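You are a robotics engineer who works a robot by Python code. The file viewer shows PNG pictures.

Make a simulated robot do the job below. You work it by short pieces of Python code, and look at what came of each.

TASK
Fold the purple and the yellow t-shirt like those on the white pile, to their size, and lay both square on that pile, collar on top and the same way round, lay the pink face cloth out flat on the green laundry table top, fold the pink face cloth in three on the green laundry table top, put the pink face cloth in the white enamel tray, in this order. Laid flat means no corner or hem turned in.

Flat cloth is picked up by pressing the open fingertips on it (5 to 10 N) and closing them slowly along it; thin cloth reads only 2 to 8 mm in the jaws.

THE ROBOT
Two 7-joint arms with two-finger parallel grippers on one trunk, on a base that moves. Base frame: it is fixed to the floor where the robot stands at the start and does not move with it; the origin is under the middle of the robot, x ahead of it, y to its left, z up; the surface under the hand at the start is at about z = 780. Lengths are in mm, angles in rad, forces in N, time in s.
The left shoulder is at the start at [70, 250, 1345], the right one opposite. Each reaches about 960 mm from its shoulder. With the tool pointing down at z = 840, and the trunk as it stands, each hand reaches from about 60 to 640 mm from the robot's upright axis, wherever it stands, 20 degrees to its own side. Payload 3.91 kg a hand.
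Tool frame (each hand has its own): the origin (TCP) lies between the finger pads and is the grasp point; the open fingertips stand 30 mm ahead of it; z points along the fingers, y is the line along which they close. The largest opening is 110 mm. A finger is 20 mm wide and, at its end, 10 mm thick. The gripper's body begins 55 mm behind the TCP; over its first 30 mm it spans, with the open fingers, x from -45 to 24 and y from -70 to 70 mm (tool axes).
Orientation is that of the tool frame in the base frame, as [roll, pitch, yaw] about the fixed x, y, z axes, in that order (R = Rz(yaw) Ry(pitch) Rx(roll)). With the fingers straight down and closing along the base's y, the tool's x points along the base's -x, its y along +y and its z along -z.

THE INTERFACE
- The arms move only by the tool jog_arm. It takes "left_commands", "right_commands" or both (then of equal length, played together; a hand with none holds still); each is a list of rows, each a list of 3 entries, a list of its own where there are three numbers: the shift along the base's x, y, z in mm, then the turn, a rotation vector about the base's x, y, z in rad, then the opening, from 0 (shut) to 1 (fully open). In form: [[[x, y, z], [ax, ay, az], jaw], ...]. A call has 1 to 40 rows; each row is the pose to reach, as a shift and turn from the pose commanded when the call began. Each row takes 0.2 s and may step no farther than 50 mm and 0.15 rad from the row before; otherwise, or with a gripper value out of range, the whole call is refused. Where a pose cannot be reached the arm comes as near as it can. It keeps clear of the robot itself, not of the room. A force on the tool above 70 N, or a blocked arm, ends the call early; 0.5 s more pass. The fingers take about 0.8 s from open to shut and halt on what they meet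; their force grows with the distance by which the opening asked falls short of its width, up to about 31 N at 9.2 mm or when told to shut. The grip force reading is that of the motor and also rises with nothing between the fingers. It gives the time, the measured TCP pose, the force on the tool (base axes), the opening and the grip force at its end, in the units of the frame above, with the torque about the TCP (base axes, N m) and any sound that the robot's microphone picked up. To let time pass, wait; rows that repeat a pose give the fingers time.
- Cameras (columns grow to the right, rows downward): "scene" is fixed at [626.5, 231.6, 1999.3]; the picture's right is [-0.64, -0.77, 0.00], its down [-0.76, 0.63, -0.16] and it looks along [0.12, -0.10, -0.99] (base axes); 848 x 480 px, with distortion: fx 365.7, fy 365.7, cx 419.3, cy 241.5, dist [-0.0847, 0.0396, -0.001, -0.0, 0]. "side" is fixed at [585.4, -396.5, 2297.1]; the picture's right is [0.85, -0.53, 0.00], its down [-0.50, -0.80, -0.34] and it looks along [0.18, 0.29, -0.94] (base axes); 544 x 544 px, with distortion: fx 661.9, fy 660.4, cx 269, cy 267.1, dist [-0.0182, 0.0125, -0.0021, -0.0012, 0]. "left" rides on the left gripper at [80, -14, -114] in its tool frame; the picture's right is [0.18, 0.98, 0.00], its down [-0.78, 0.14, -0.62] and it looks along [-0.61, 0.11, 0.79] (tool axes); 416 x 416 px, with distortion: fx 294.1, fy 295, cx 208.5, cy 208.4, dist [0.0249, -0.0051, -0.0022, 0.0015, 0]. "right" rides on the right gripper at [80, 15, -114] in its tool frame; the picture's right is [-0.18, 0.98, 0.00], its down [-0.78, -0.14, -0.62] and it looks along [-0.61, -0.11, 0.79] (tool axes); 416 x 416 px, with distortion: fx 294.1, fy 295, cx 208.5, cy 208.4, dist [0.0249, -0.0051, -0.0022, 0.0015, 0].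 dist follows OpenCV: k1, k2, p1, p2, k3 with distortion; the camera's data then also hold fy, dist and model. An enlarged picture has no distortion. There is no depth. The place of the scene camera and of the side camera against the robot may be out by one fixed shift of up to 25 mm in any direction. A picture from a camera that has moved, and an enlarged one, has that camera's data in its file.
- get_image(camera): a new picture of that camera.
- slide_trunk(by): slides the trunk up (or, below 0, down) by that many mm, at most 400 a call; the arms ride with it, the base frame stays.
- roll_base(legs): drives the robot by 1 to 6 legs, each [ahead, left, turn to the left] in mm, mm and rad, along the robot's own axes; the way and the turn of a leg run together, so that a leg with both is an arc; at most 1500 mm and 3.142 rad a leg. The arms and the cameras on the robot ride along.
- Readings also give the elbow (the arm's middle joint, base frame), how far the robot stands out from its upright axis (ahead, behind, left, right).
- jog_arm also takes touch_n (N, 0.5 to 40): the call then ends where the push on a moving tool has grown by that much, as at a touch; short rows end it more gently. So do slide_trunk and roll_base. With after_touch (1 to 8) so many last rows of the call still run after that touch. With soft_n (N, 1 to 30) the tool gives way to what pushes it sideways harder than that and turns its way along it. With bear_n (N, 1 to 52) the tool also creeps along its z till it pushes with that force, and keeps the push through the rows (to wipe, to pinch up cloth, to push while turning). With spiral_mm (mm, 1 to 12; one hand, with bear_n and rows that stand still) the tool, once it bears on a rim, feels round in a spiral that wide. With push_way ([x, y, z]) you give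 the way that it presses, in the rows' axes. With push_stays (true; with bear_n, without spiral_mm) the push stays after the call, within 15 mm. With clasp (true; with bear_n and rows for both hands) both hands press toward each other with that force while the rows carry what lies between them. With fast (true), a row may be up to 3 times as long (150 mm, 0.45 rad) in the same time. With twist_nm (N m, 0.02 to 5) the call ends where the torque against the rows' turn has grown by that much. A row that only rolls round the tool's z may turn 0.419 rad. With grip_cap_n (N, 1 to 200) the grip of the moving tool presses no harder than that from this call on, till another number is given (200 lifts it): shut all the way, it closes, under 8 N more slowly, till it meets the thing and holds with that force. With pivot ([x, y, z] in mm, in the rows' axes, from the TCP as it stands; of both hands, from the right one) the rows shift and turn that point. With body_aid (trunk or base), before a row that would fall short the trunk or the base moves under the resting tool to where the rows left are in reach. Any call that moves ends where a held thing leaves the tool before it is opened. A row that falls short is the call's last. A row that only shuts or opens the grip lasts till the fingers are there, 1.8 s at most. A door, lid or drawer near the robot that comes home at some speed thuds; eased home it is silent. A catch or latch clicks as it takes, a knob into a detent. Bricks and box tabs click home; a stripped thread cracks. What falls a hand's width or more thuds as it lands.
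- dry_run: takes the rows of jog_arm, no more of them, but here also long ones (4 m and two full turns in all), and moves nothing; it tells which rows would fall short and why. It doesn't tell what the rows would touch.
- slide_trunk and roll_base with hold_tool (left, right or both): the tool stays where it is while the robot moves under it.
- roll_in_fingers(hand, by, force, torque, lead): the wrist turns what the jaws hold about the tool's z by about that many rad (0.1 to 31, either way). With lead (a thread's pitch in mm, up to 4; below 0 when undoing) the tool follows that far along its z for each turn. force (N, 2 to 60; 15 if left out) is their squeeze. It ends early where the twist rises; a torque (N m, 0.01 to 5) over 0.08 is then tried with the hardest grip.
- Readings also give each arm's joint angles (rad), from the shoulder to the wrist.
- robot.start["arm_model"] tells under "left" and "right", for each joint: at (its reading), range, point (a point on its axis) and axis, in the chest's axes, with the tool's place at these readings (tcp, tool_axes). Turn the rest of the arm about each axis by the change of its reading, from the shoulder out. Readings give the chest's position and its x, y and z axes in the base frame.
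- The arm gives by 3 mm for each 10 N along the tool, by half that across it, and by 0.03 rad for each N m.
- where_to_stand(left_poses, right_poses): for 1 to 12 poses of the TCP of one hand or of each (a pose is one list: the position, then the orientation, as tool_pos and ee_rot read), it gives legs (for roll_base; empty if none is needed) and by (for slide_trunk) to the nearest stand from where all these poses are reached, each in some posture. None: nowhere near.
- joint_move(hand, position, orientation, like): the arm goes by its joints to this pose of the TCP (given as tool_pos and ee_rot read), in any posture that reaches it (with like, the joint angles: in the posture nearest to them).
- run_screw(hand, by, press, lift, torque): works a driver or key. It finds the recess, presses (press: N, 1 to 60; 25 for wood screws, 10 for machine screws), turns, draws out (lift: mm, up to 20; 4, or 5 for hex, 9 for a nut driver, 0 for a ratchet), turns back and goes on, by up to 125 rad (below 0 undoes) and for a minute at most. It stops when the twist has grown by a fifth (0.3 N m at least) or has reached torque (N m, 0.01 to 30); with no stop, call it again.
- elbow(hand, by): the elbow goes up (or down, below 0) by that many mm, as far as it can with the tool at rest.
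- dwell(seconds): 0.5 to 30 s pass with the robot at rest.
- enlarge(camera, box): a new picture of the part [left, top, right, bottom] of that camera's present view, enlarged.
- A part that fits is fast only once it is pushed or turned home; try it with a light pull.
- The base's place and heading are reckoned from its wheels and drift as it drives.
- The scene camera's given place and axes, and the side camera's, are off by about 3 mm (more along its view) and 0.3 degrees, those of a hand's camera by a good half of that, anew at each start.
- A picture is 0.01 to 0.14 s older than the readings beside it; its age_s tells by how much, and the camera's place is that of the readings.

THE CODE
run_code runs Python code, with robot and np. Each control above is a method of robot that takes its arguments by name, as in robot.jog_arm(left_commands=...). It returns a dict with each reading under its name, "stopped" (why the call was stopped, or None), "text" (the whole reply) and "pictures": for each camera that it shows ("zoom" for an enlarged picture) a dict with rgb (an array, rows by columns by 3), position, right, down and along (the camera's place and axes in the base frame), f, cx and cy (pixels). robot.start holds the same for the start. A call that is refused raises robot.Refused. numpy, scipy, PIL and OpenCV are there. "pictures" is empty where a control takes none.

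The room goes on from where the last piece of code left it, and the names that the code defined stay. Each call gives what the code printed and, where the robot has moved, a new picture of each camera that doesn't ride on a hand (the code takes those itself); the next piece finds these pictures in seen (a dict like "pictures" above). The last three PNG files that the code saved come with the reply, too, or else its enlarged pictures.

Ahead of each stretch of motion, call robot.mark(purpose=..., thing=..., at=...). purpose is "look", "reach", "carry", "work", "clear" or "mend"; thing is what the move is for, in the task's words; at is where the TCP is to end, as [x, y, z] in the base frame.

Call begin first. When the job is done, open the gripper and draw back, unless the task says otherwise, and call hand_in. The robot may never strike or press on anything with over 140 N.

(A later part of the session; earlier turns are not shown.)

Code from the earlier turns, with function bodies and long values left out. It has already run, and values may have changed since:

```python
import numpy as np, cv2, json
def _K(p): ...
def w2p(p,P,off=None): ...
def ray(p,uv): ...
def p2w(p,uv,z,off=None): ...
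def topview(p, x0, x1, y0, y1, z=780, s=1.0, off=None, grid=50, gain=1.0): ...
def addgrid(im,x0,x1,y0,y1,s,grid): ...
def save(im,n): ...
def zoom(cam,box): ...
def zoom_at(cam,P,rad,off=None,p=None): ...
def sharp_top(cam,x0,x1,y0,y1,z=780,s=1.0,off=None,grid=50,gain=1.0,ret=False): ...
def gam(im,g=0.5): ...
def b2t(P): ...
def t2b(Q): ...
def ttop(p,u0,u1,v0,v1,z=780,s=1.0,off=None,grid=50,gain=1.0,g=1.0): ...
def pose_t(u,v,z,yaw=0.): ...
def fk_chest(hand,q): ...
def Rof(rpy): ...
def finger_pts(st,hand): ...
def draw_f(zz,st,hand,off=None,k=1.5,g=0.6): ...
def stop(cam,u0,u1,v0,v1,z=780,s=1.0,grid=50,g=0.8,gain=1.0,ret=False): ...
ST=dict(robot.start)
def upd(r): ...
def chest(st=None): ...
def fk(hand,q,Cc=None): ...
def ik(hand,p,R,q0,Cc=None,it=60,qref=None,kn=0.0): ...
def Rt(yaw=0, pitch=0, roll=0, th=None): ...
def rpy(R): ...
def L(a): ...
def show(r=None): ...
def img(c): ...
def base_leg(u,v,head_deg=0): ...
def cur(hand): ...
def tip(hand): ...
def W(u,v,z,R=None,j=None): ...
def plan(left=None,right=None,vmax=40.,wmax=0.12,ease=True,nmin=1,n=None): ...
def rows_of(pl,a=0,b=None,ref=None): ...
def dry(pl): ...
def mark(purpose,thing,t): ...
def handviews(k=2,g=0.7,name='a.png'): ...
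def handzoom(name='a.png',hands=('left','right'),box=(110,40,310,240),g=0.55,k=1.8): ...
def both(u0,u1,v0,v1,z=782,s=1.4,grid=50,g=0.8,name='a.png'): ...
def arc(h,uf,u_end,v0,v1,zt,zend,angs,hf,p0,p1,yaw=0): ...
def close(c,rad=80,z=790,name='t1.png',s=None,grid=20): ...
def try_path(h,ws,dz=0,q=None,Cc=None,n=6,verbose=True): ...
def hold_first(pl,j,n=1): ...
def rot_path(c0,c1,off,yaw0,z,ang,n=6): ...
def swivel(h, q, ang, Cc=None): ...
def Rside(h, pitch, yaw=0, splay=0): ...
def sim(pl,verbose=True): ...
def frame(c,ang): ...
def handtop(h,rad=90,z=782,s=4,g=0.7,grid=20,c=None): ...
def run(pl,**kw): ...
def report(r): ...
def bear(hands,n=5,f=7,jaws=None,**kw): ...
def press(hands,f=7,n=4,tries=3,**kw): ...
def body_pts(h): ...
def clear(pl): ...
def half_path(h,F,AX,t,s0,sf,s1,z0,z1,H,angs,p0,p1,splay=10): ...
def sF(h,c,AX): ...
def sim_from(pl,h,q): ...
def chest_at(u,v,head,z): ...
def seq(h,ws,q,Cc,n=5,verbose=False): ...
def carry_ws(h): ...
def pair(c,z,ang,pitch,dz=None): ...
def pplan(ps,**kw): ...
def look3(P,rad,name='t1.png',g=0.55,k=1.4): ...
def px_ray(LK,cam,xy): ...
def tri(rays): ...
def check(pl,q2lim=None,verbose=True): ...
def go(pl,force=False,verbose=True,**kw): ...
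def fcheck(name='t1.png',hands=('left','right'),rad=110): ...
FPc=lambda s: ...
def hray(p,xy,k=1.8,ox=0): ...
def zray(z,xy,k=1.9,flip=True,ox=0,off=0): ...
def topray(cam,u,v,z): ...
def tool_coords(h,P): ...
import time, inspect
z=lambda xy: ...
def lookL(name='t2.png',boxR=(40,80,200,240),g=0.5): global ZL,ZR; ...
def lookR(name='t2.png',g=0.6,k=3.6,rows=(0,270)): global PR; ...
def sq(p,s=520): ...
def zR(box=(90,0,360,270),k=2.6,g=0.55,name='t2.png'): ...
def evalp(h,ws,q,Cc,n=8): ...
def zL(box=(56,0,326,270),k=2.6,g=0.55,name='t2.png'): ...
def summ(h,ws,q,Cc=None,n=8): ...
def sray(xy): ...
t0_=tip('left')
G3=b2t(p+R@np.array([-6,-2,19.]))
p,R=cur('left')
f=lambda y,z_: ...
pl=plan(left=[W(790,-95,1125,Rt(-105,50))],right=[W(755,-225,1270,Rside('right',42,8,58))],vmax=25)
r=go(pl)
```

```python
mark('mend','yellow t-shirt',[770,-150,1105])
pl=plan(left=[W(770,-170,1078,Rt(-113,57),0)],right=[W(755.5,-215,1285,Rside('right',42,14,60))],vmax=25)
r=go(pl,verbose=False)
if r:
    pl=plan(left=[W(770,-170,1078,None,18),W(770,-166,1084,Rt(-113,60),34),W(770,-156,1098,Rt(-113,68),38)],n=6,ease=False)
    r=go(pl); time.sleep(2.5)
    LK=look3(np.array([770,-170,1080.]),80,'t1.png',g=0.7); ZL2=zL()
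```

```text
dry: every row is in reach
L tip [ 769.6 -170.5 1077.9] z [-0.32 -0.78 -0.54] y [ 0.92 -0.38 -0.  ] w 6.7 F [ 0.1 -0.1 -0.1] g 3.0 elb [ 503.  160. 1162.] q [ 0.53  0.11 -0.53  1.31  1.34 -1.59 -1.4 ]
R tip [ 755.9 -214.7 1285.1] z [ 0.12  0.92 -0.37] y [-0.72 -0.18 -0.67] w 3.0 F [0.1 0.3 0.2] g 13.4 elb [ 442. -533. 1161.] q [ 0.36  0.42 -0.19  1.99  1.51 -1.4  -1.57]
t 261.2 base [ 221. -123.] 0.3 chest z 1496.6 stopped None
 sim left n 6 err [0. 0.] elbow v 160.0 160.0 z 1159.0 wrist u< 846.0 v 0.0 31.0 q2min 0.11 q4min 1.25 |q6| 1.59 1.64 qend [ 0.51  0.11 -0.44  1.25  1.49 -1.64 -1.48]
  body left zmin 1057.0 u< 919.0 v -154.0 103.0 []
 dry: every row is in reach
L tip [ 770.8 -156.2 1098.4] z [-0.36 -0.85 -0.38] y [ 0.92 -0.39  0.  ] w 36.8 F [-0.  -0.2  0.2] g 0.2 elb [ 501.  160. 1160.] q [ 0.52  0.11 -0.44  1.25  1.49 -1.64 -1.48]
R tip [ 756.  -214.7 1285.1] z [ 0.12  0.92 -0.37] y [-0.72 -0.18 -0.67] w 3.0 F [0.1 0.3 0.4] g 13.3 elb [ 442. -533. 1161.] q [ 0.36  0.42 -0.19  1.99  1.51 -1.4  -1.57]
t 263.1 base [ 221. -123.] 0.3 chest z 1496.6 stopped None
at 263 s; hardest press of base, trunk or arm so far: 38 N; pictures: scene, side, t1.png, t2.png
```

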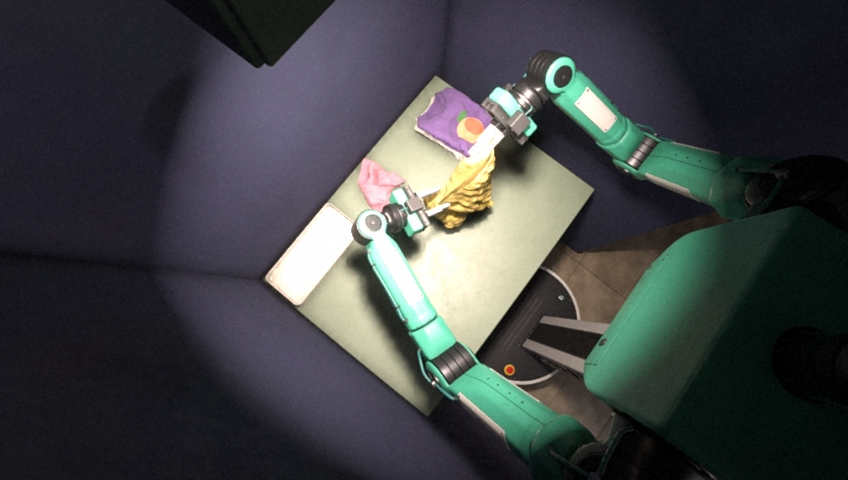

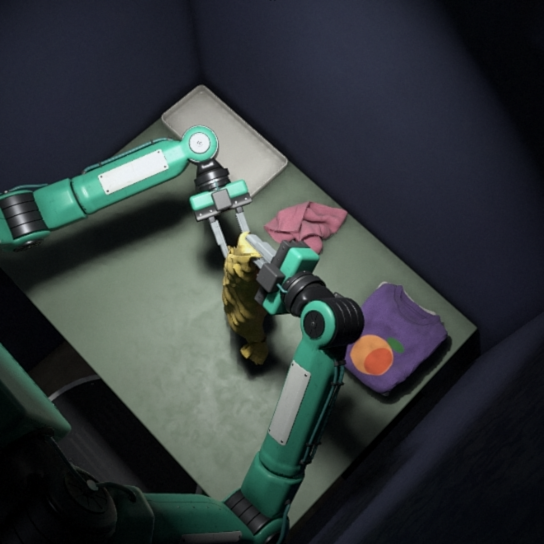

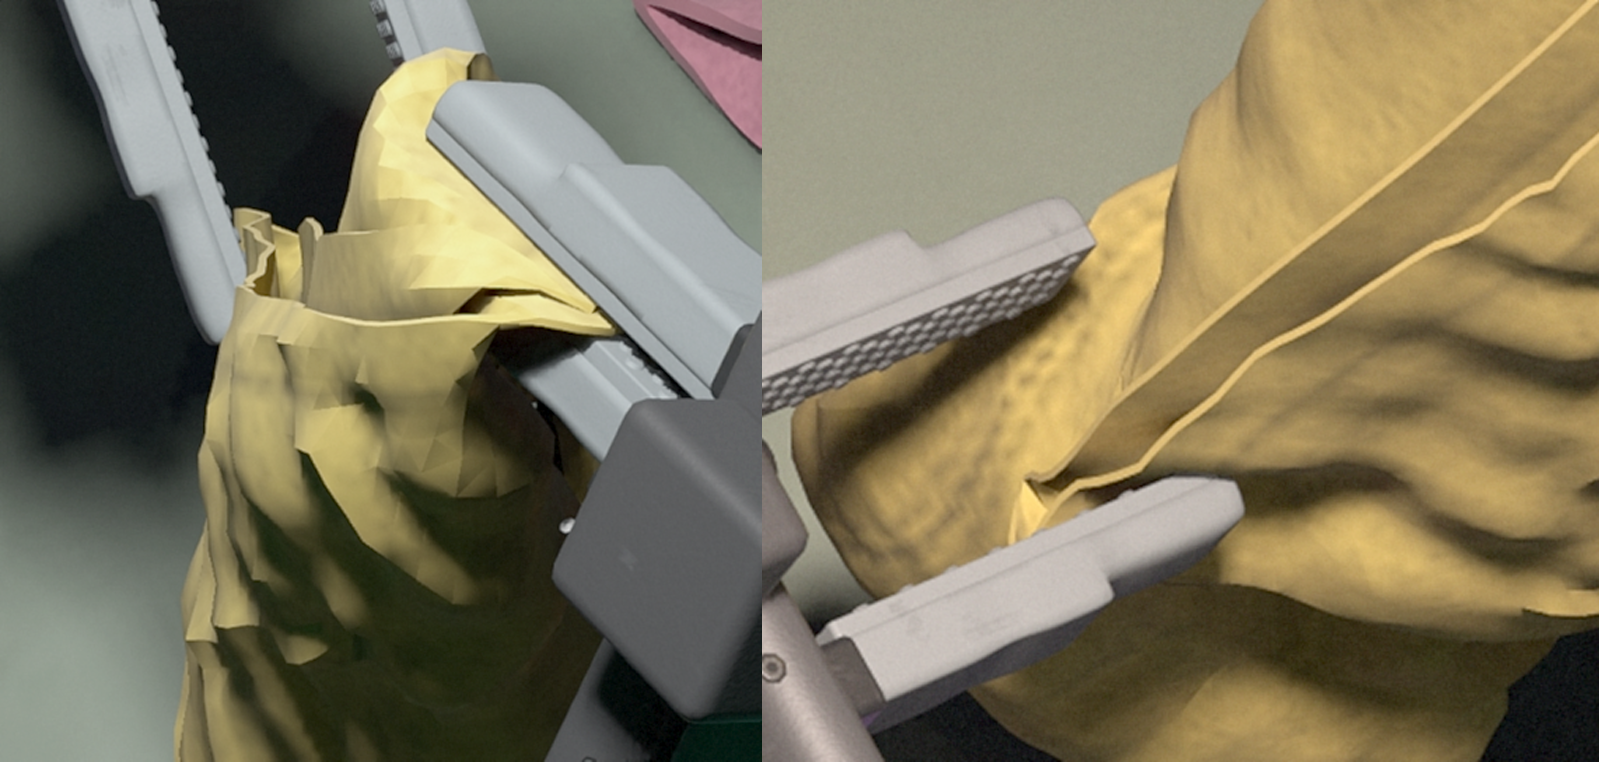

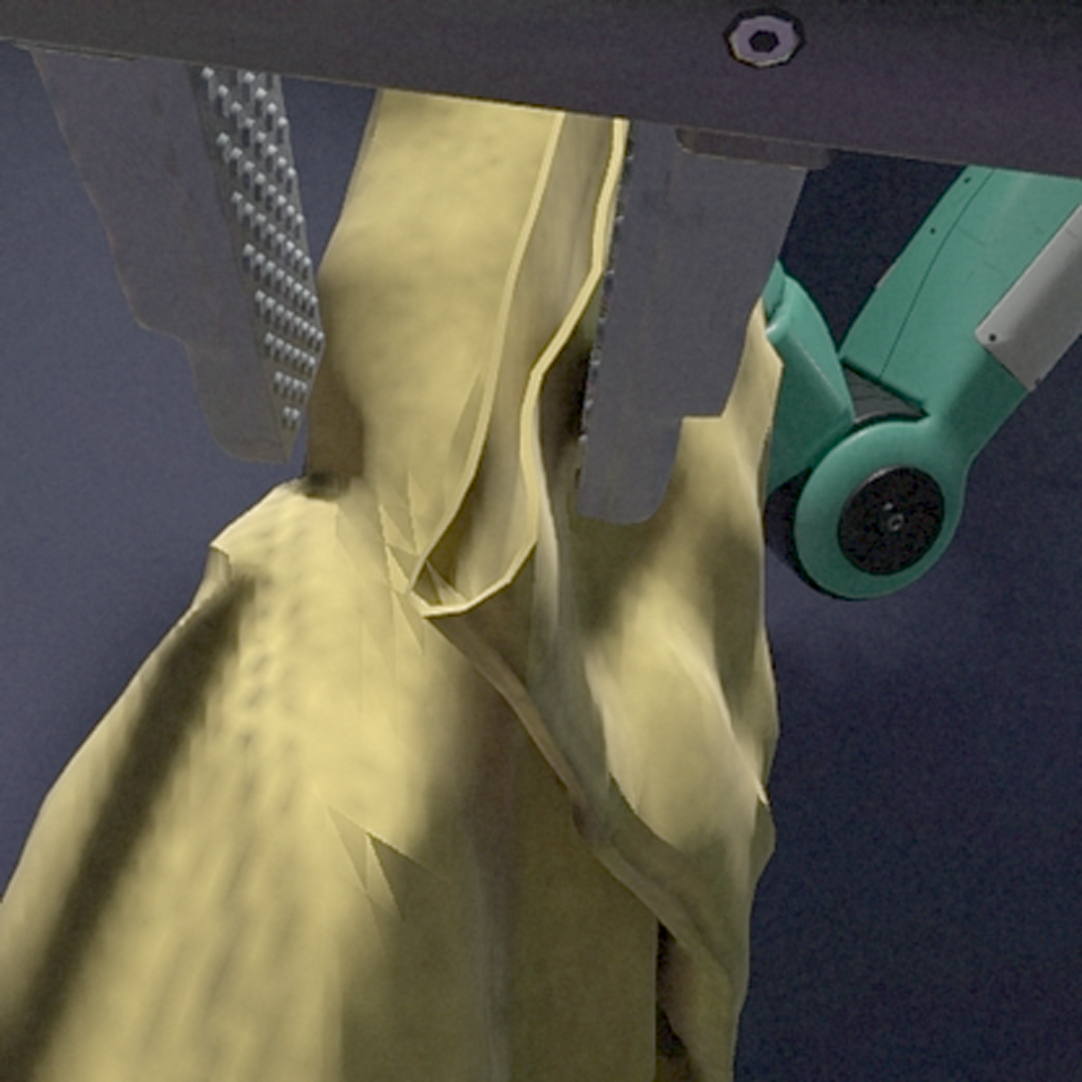

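```python
p,R=cur('left'); f=lambda x,y,z_: b2t(p+R@np.array([x,y,z_]))
mark('reach','yellow t-shirt',f(3,-13,0))
pl=plan(left=[W(*f(1,-4,30),None,27),W(*f(2,-9,30),None,16),W(*f(3,-13,30),None,6),W(*f(3,-13,30),None,0),W(*f(3,-13,30),None,0)],n=5,ease=False)
r=run(pl); show(); time.sleep(1)
LK=look3(np.array([770,-170,1080.]),80,'t1.png',g=0.7); ZL2=zL()
```

```text
L tip [ 759.3 -149.5 1095.5] z [-0.37 -0.85 -0.38] y [ 0.92 -0.39 -0.01] w 2.8 F [ 0.1 -0.   0.3] g 22.4 elb [ 489.  168. 1154.] q [ 0.49  0.12 -0.44  1.3   1.49 -1.65 -1.46]
R tip [ 756.  -214.7 1285.2] z [ 0.12  0.92 -0.37] y [-0.72 -0.18 -0.67] w 3.0 F [0.2 0.3 0.4] g 13.5 elb [ 442. -533. 1161.] q [ 0.36  0.42 -0.19  1.99  1.51 -1.4  -1.57]
t 264.9 base [ 221. -123.] 0.3 chest z 1496.6 stopped None
at 265 s; hardest press of base, trunk or arm so far: 38 N; pictures: scene, side, t1.png, t2.png
```

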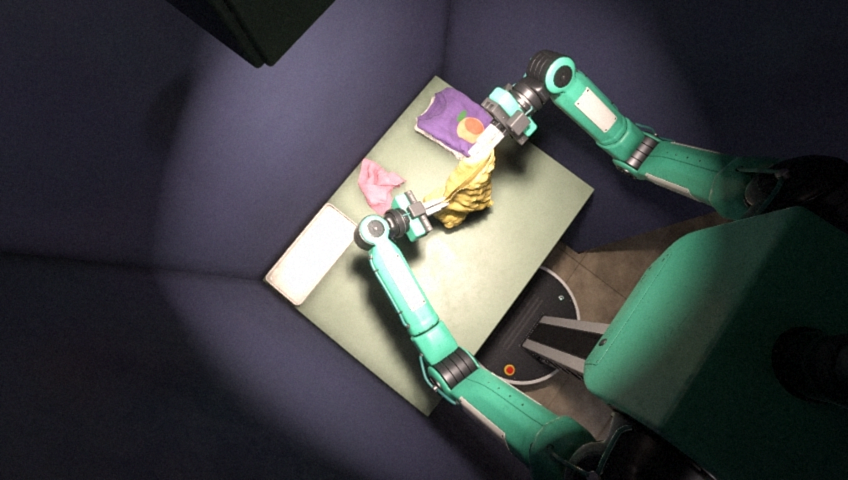

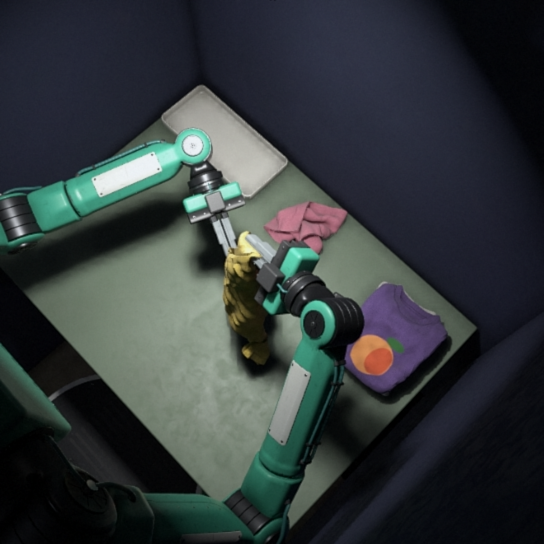

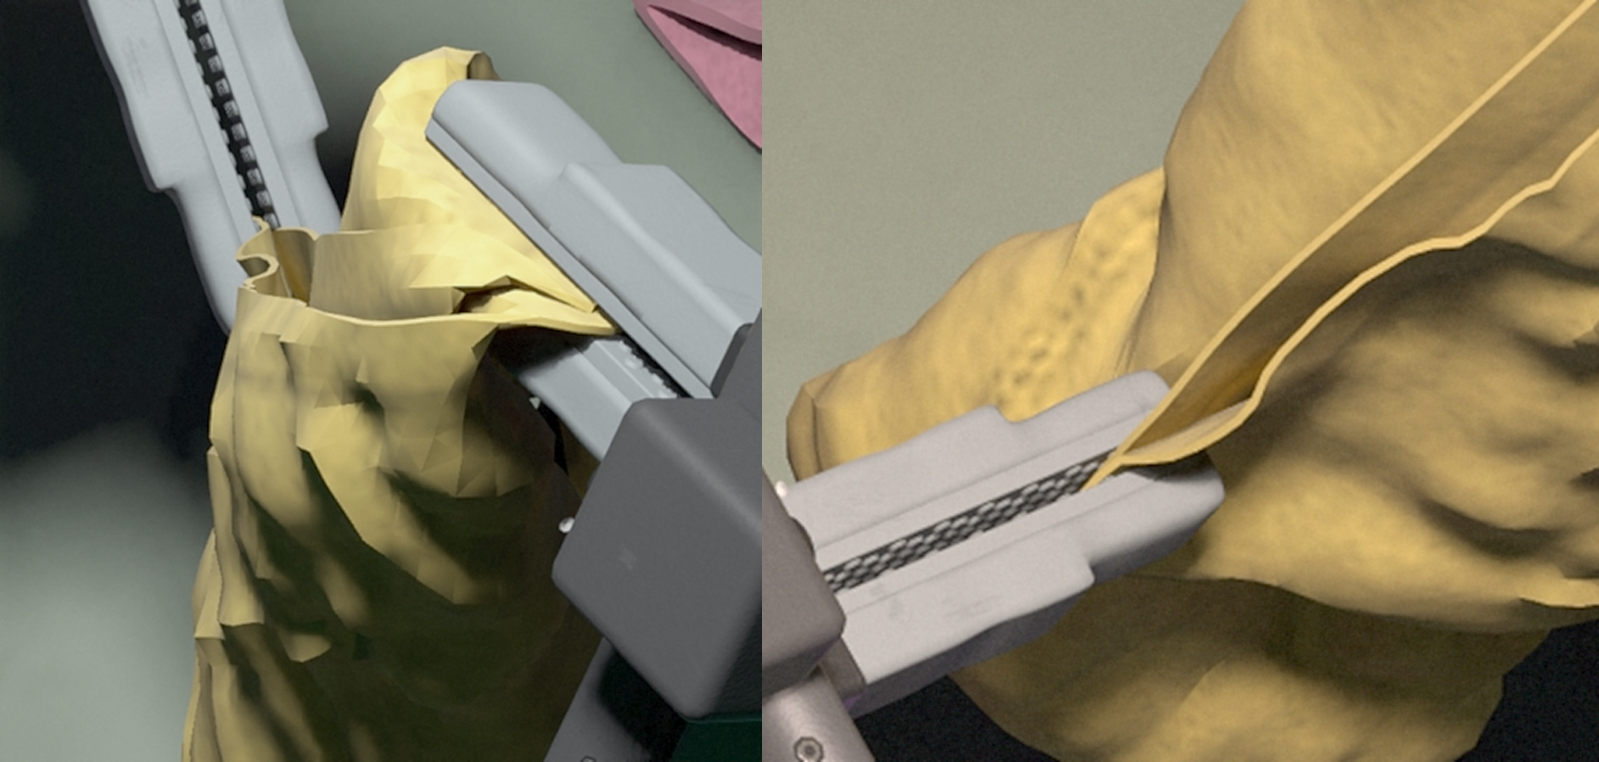

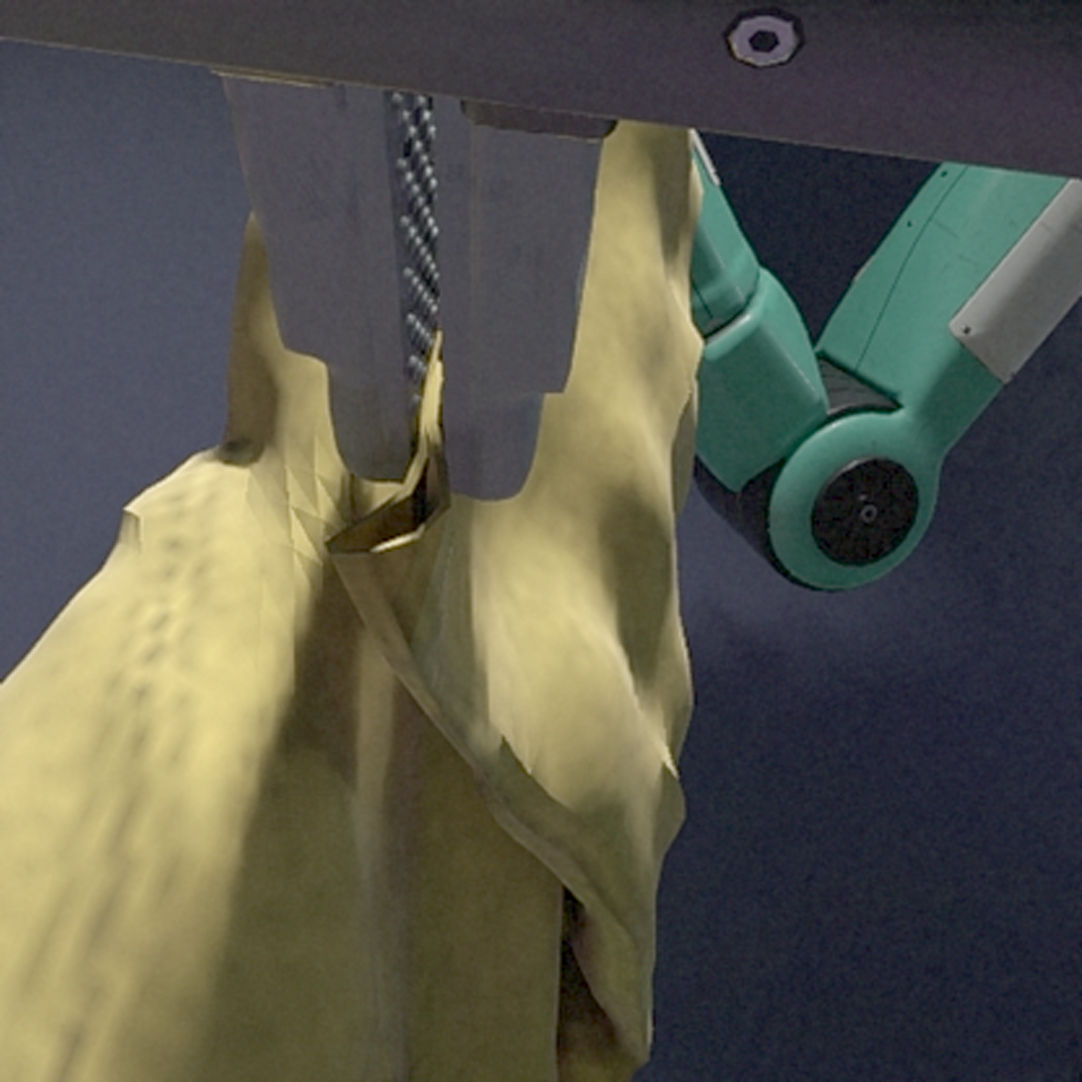

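```python
ql=np.array(ST['left_joint angles']); qr=np.array(ST['right_joint angles'])
for (u,z_,p_,s_,vc) in [(760,1200,40,35,-120),(760,1200,25,35,-120),(780,1210,30,40,-120),(740,1180,20,35,-125),(780,1220,50,30,-125)]:
    print(u,z_,p_,s_,vc)
    summ('left',[W(u+15,vc+45,1130,Rside('left',10,0,55)),W(u,vc+97,z_,Rside('left',p_,0,s_))],ql)
    summ('right',[W(u,vc-97,z_,Rside('right',p_,0,s_))],qr)
```

```text
760 1200 40 35 -120
l err 0.0 elb v 177.0 284.0 end elb [ 386.  284. 1144.] wr [ 644.  103. 1338.] |q6| 1.29 1.61 q2 0.15 q4max 2.18 [ 0.22  0.43 -0.36  2.18  0.73 -1.29 -1.13]
r err 0.0 elb v -539.0 -520.0 end elb [ 389. -520. 1136.] wr [ 644. -343. 1338.] |q6| 1.3 1.37 q2 0.39 q4max 2.2 [ 0.21  0.39 -0.35  2.2   0.69 -1.31 -1.13]
760 1200 25 35 -120
l err 0.0 elb v 177.0 285.0 end elb [ 433.  285. 1160.] wr [ 684.  103. 1363.] |q6| 1.4 1.61 q2 0.15 q4max 2.1 [ 0.36  0.43 -0.39  2.1   0.89 -1.5  -0.98]
r err 0.0 elb v -543.0 -534.0 end elb [ 440. -534. 1160.] wr [ 684. -343. 1363.] |q6| 1.38 1.49 q2 0.43 q4max 2.11 [ 0.36  0.43 -0.4   2.11  0.87 -1.49 -0.95]
780 1210 30 40 -120
l err 0.0 elb v 176.0 282.0 end elb [ 429.  282. 1157.] wr [ 696.  118. 1356.] |q6| 1.39 1.61 q2 0.15 q4max 2.06 [ 0.35  0.42 -0.34  2.06  0.95 -1.4  -1.1 ]
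r err 0.0 elb v -538.0 -530.0 end elb [ 435. -530. 1156.] wr [ 696. -358. 1356.] |q6| 1.36 1.39 q2 0.41 q4max 2.07 [ 0.34  0.41 -0.35  2.07  0.93 -1.39 -1.07]
740 1180 20 35 -125
l err 0.0 elb v 177.0 283.0 end elb [ 422.  283. 1155.] wr [ 678.   98. 1349.] |q6| 1.39 1.61 q2 0.15 q4max 2.1 [ 0.33  0.42 -0.4   2.1   0.91 -1.53 -0.94]
r err 0.0 elb v -547.0 -539.0 end elb [ 427. -541. 1157.] wr [ 678. -348. 1349.] |q6| 1.39 1.51 q2 0.43 q4max 2.11 [ 0.32  0.45 -0.4   2.11  0.91 -1.51 -0.92]
780 1220 50 30 -125
l err 0.0 elb v 176.0 274.0 end elb [ 390.  274. 1140.] wr [ 634.   82. 1342.] |q6| 1.22 1.61 q2 0.15 q4max 2.21 [ 0.23  0.4  -0.41  2.21  0.53 -1.22 -1.13]
r err 0.0 elb v -538.0 -505.0 end elb [ 385. -505. 1129.] wr [ 634. -332. 1343.] |q6| 1.25 1.36 q2 0.35 q4max 2.22 [ 0.19  0.35 -0.35  2.22  0.51 -1.25 -1.18]
at 265 s; hardest press of base, trunk or arm so far: 38 N; pictures: none, as the robot has not moved
```

```python
vc=-130
tr=tip('right')
pl=plan(left=[W(778,-95,1135,Rside('left',8,0,50)),W(770,vc+97,1205,Rside('left',35,0,28))],right=[W(762,-222,1250,Rside('right',40,8,46)),W(770,vc-97,1205,Rside('right',35,0,28))],vmax=25,wmax=0.1)
mark('work','yellow t-shirt',[755,vc,1227])
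r=go(pl); time.sleep(2.5)
LK=look3(np.array([770,-130,1050.]),230,'t1.png',g=0.7); handviews(1.9,0.7,'t2.png')
```

```text
sim left n 15 err [0. 0.] elbow v 171.0 283.0 z 1143.0 wrist u< 832.0 v 41.0 74.0 q2min 0.13 q4min 1.32 |q6| 1.41 1.63 qend [ 0.36  0.43 -0.49  2.18  0.64 -1.44 -0.93]
 sim right n 15 err [0. 0.] elbow v -544.0 -524.0 z 1149.0 wrist u< 723.0 v -416.0 -330.0 q2min 0.4 q4min 2.0 |q6| 1.33 1.48 qend [ 0.31  0.4  -0.41  2.2   0.63 -1.48 -0.99]
  arms min axis distance 293.0
  body left zmin 1059.0 u< 905.0 v -116.0 149.0 []
  body right zmin 1217.0 u< 812.0 v -484.0 -227.0 []
 dry: every row is in reach
L tip [ 770.   -32.5 1205.2] z [ 0.51 -0.47 -0.72] y [ 0.82 -0.01  0.58] w 2.8 F [-0.2 -0.2  0.5] g 22.1 elb [ 432.  283. 1159.] q [ 0.36  0.43 -0.48  2.18  0.64 -1.44 -0.94]
R tip [ 769.8 -226.6 1204.9] z [ 0.5   0.47 -0.72] y [-0.82 -0.   -0.57] w 3.0 F [0.2 0.5 0.4] g 13.4 elb [ 426. -525. 1150.] q [ 0.31  0.41 -0.41  2.19  0.64 -1.47 -0.99]
t 268.9 base [ 221. -123.] 0.3 chest z 1496.8 stopped None
at 272 s; hardest press of base, trunk or arm so far: 38 N; pictures: scene, side, t1.png, t2.png
```

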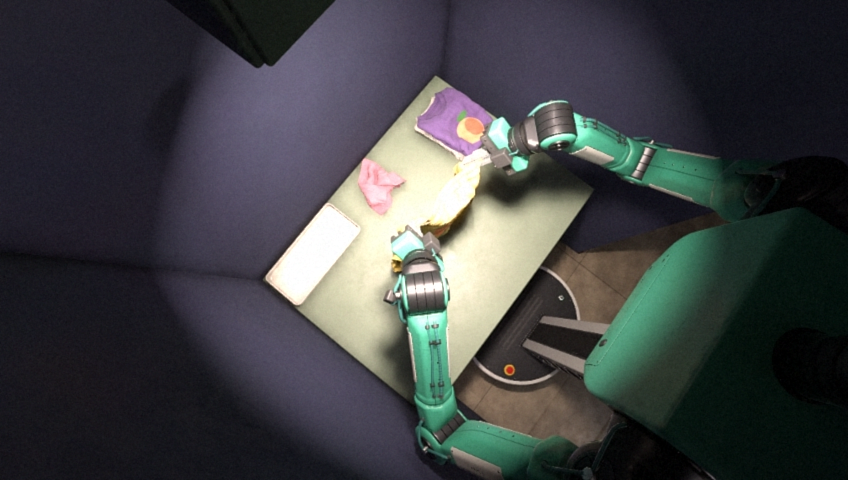

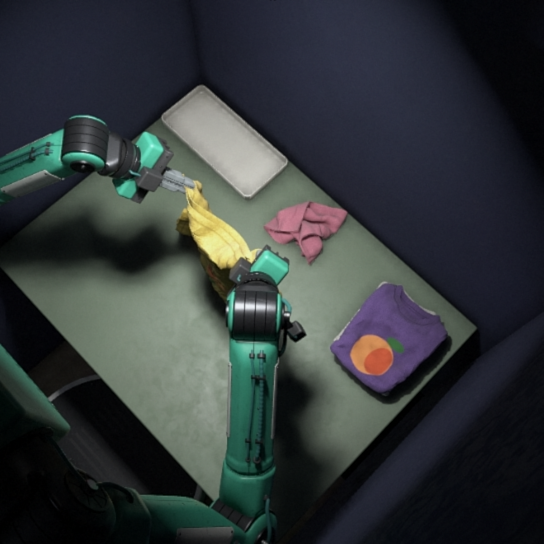

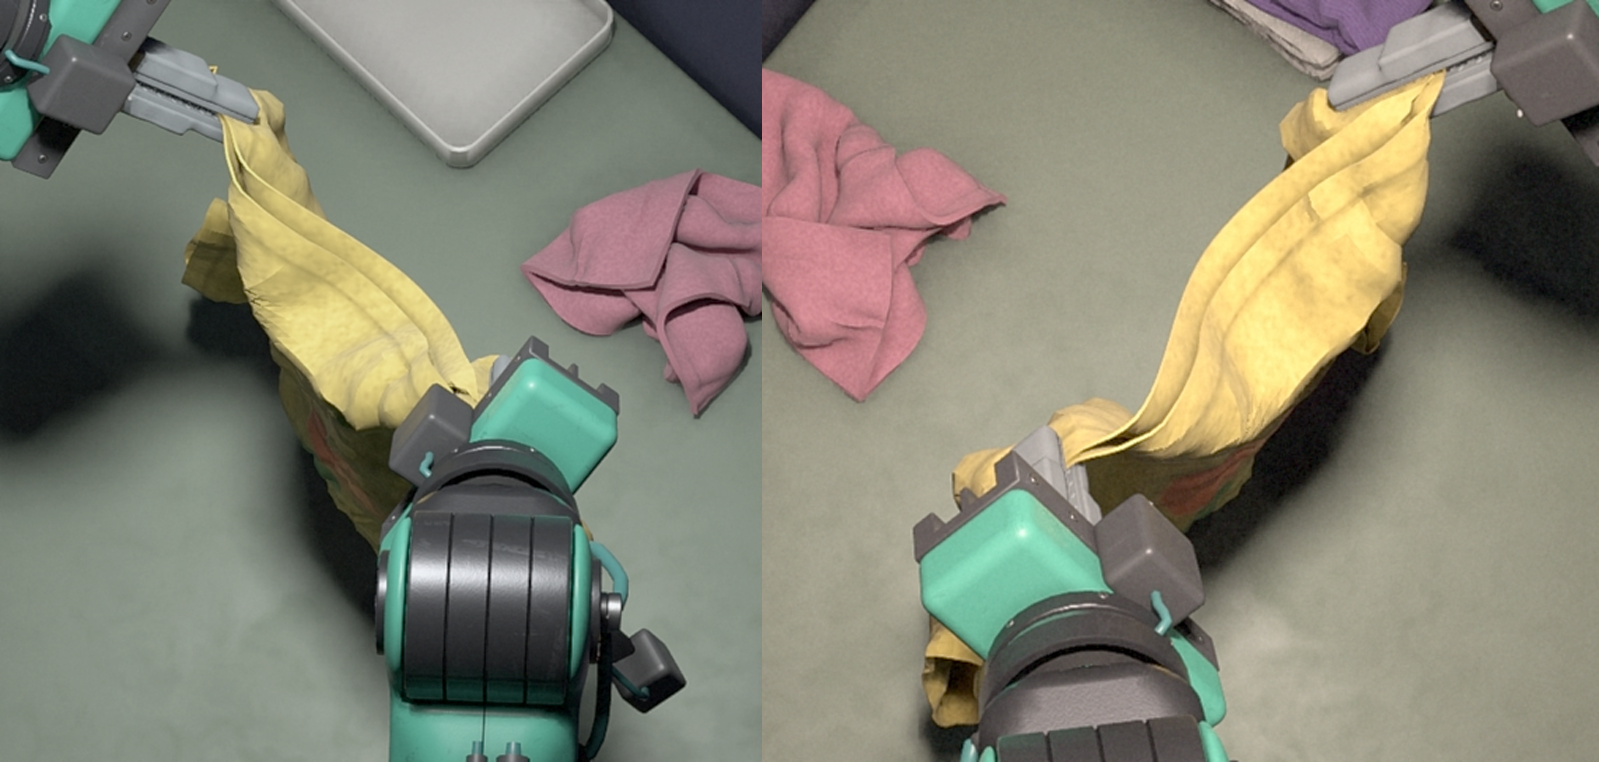

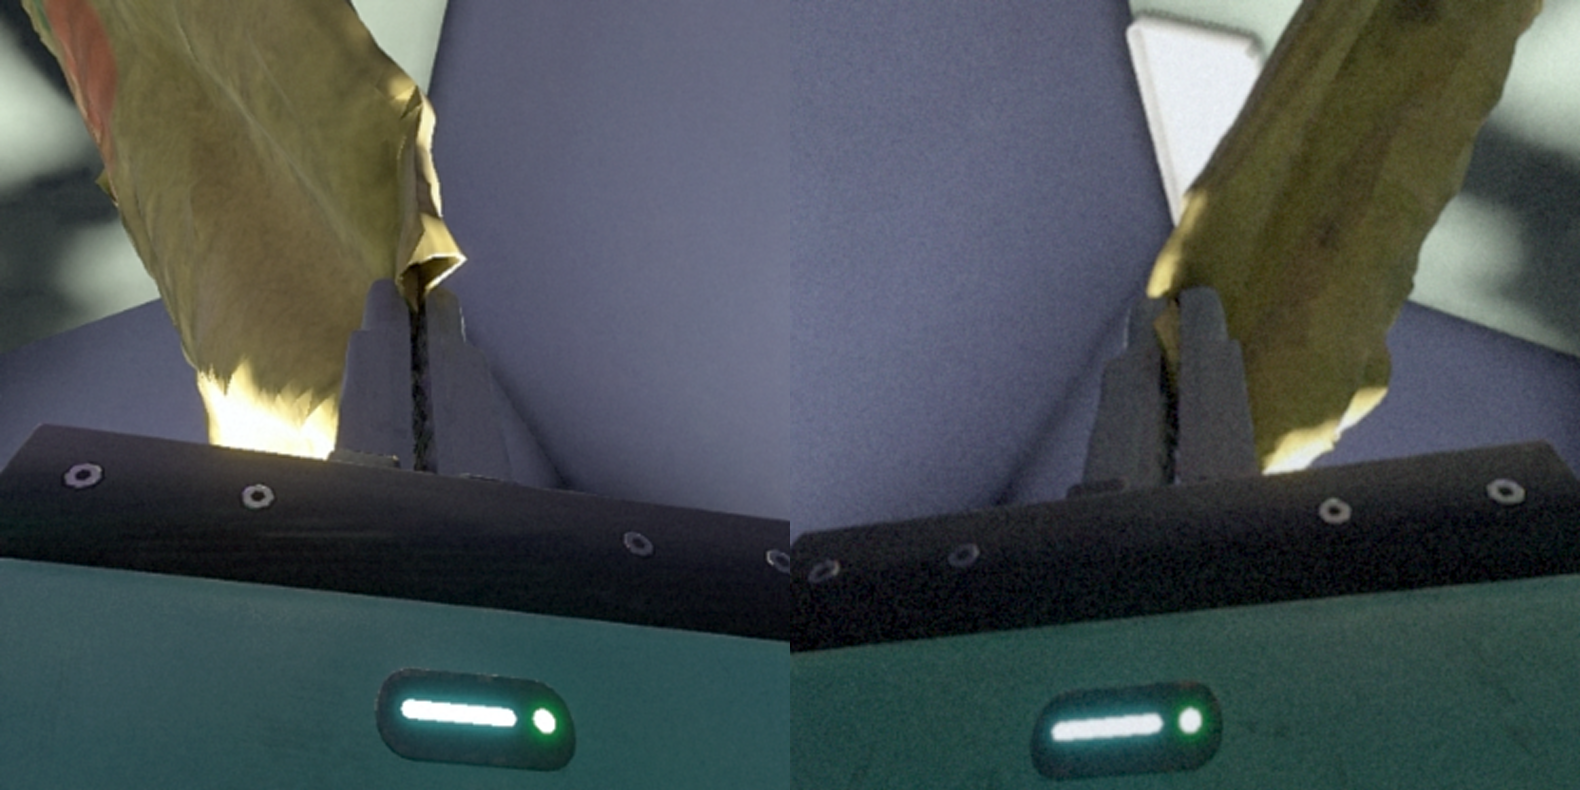

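```python
print(tri([px_ray(LK,'side',(185,268)),px_ray(LK,'scene',(935,722))]))
vc=-112
def hp(u,z_,hw,p_,s_,j=None,vc_=None):
    c=vc if vc_ is None else vc_
    return W(u,c+hw,z_,Rside('left',p_,0,s_),j),W(u,c-hw,z_,Rside('right',p_,0,s_),j)
def hplan(ps,**kw): return plan(left=[a for a,b in ps],right=[b for a,b in ps],**kw)
pl=hplan([hp(850,1195,105,35,24)],vmax=20)
mark('carry','yellow t-shirt',[835,vc,1217])
r=go(pl); time.sleep(2.5)
LK=look3(np.array([850,-112,950.]),260,'t1.png',g=0.7); handviews(1.9,0.7,'t2.png')
```

```text
(array([775. ,  68. , 860.8]), np.float64(4.4))
 sim left n 6 err [0. 0.] elbow v 276.0 282.0 z 1161.0 wrist u< 731.0 v 72.0 83.0 q2min 0.41 q4min 1.95 |q6| 1.41 1.44 qend [ 0.48  0.41 -0.48  1.95  0.65 -1.41 -1.03]
 sim right n 6 err [0. 0.] elbow v -522.0 -496.0 z 1151.0 wrist u< 730.0 v -328.0 -307.0 q2min 0.33 q4min 1.95 |q6| 1.45 1.47 qend [ 0.46  0.33 -0.46  1.95  0.58 -1.45 -1.03]
  arms min axis distance 294.0
  body left zmin 1210.0 u< 868.0 v -31.0 153.0 []
  body right zmin 1210.0 u< 868.0 v -399.0 -210.0 []
 dry: every row is in reach
L tip [ 849.8   -7.5 1194.1] z [ 0.53 -0.41 -0.75] y [0.82 0.   0.58] w 2.8 F [-0.4  0.2  0.2] g 22.0 elb [ 473.  275. 1176.] q [ 0.48  0.4  -0.48  1.96  0.65 -1.4  -1.02]
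R tip [ 849.2 -216.5 1195.2] z [ 0.53  0.41 -0.75] y [-0.82  0.   -0.58] w 3.0 F [0.6 0.7 0.1] g 12.8 elb [ 479. -496. 1163.] q [ 0.46  0.33 -0.46  1.96  0.57 -1.45 -1.02]
t 274.2 base [ 221. -123.] 0.3 chest z 1496.4 stopped None
at 278 s; hardest press of base, trunk or arm so far: 38 N; pictures: scene, side, t1.png, t2.png
```

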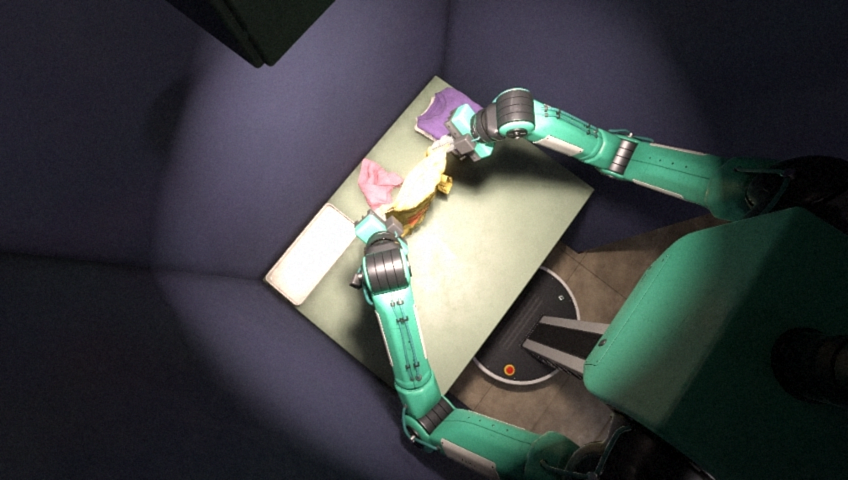

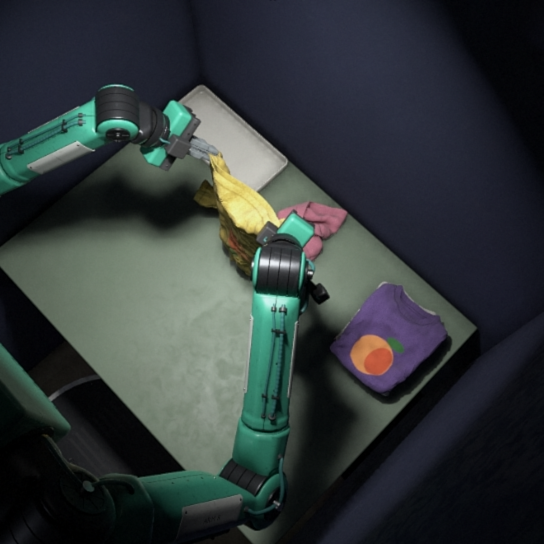

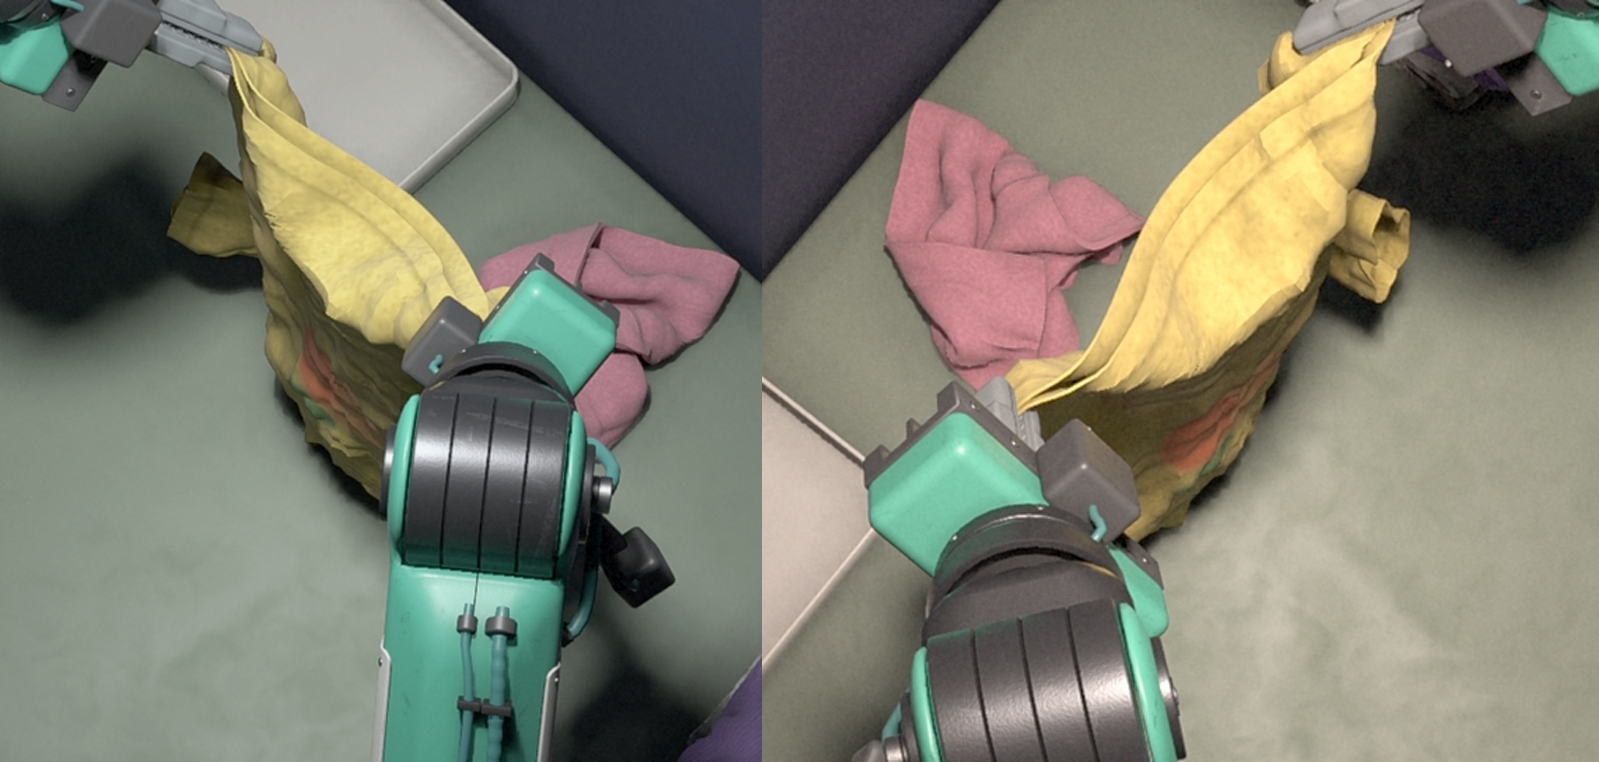

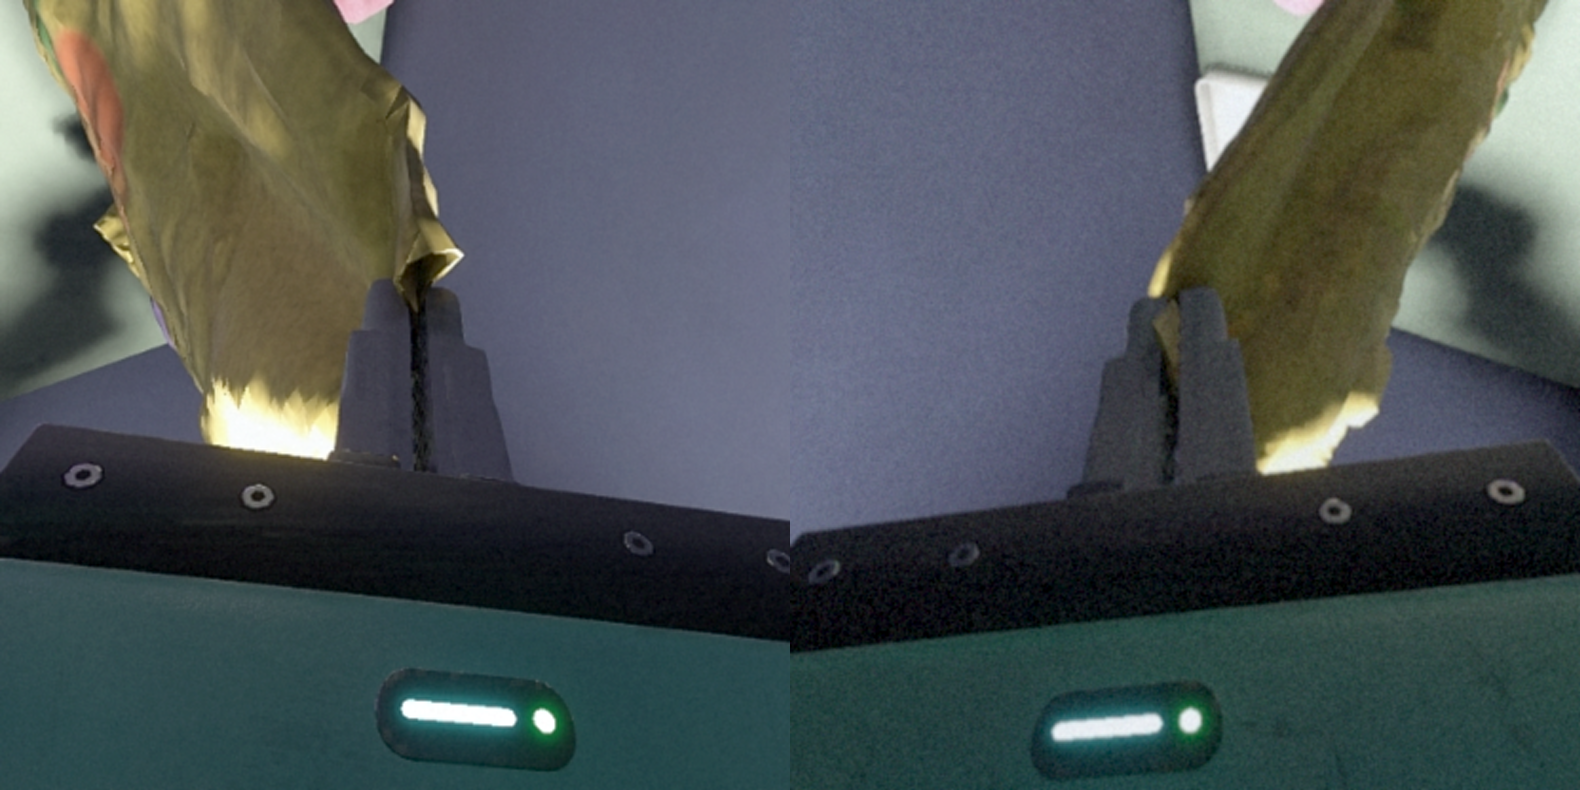

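```python
for k,(a,b) in {'collar':((307,442),(1180,525)),'print':((315,360),(1190,455)),'green':((320,408),(1205,478))}.items(): print(k,tri([px_ray(LK,'side',a),px_ray(LK,'scene',b)]))
LK2=look3(np.array([810,-100,830.]),110,'t1.png',g=0.55)
```

```text
collar (array([819.1, -65.9, 800. ]), np.float64(0.1))
print (array([821.1, -79.7, 957.7]), np.float64(2.9))
green (array([815.9, -84.5, 895.9]), np.float64(3.5))
at 279 s; hardest press of base, trunk or arm so far: 38 N; pictures: t1.png
```

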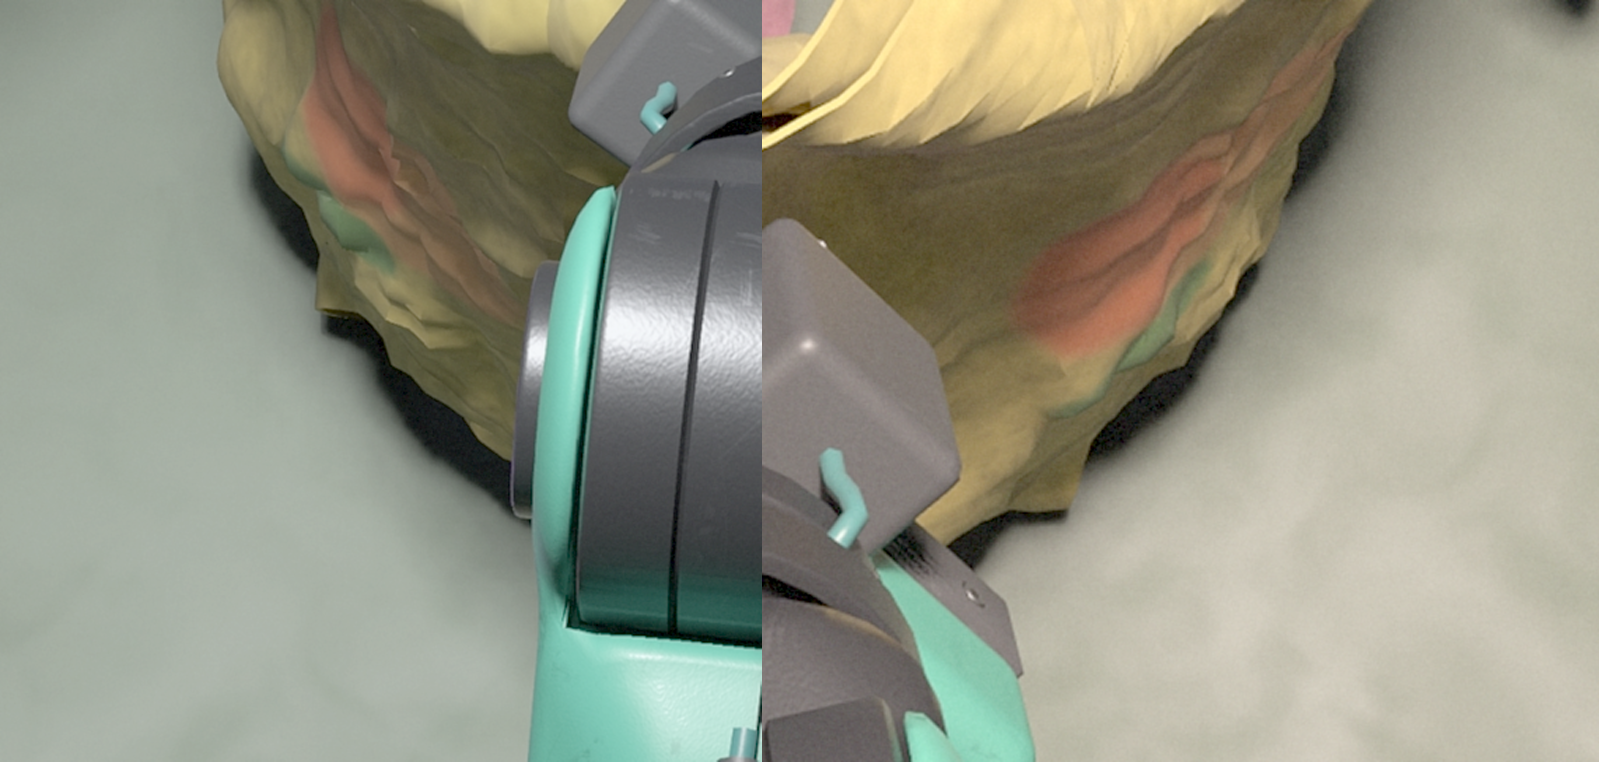

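```python
ps=[hp(895,1202,109,35,22),hp(868,1187,111,35,22),hp(800,1158,111,36,22),hp(720,1085,111,38,20),hp(607,960,111,40,18),hp(508,850,111,41,16),hp(466,812,111,41,15)]
pl=hplan(ps,vmax=34)
mark('carry','yellow t-shirt',[447,vc,834])
r=go(pl); time.sleep(1)
both(400,1000,-450,200,784,1.2,50,0.8,'t1.png'); handviews(1.9,0.7,'t2.png')
```

```text
sim left n 24 err [0.02 0.  ] elbow v 221.0 313.0 z 1143.0 wrist u< 768.0 v 56.0 81.0 q2min 0.27 q4min 1.74 |q6| 0.31 1.41 qend [-0.66  0.27 -0.46  1.74 -0.49 -0.31 -0.78]
 sim right n 24 err [0.02 0.  ] elbow v -538.0 -452.0 z 1129.0 wrist u< 768.0 v -306.0 -280.0 q2min 0.21 q4min 1.72 |q6| 0.33 1.44 qend [-0.67  0.21 -0.47  1.72 -0.58 -0.33 -0.73]
  arms min axis distance 277.0
  body left zmin 823.0 u< 907.0 v -22.0 152.0 ['elbow-wall']
  body right zmin 823.0 u< 907.0 v -376.0 -202.0 []
 dry: every row is in reach
NOT RUN
at 279 s; hardest press of base, trunk or arm so far: 38 N; pictures: scene, side, t1.png, t2.png
```

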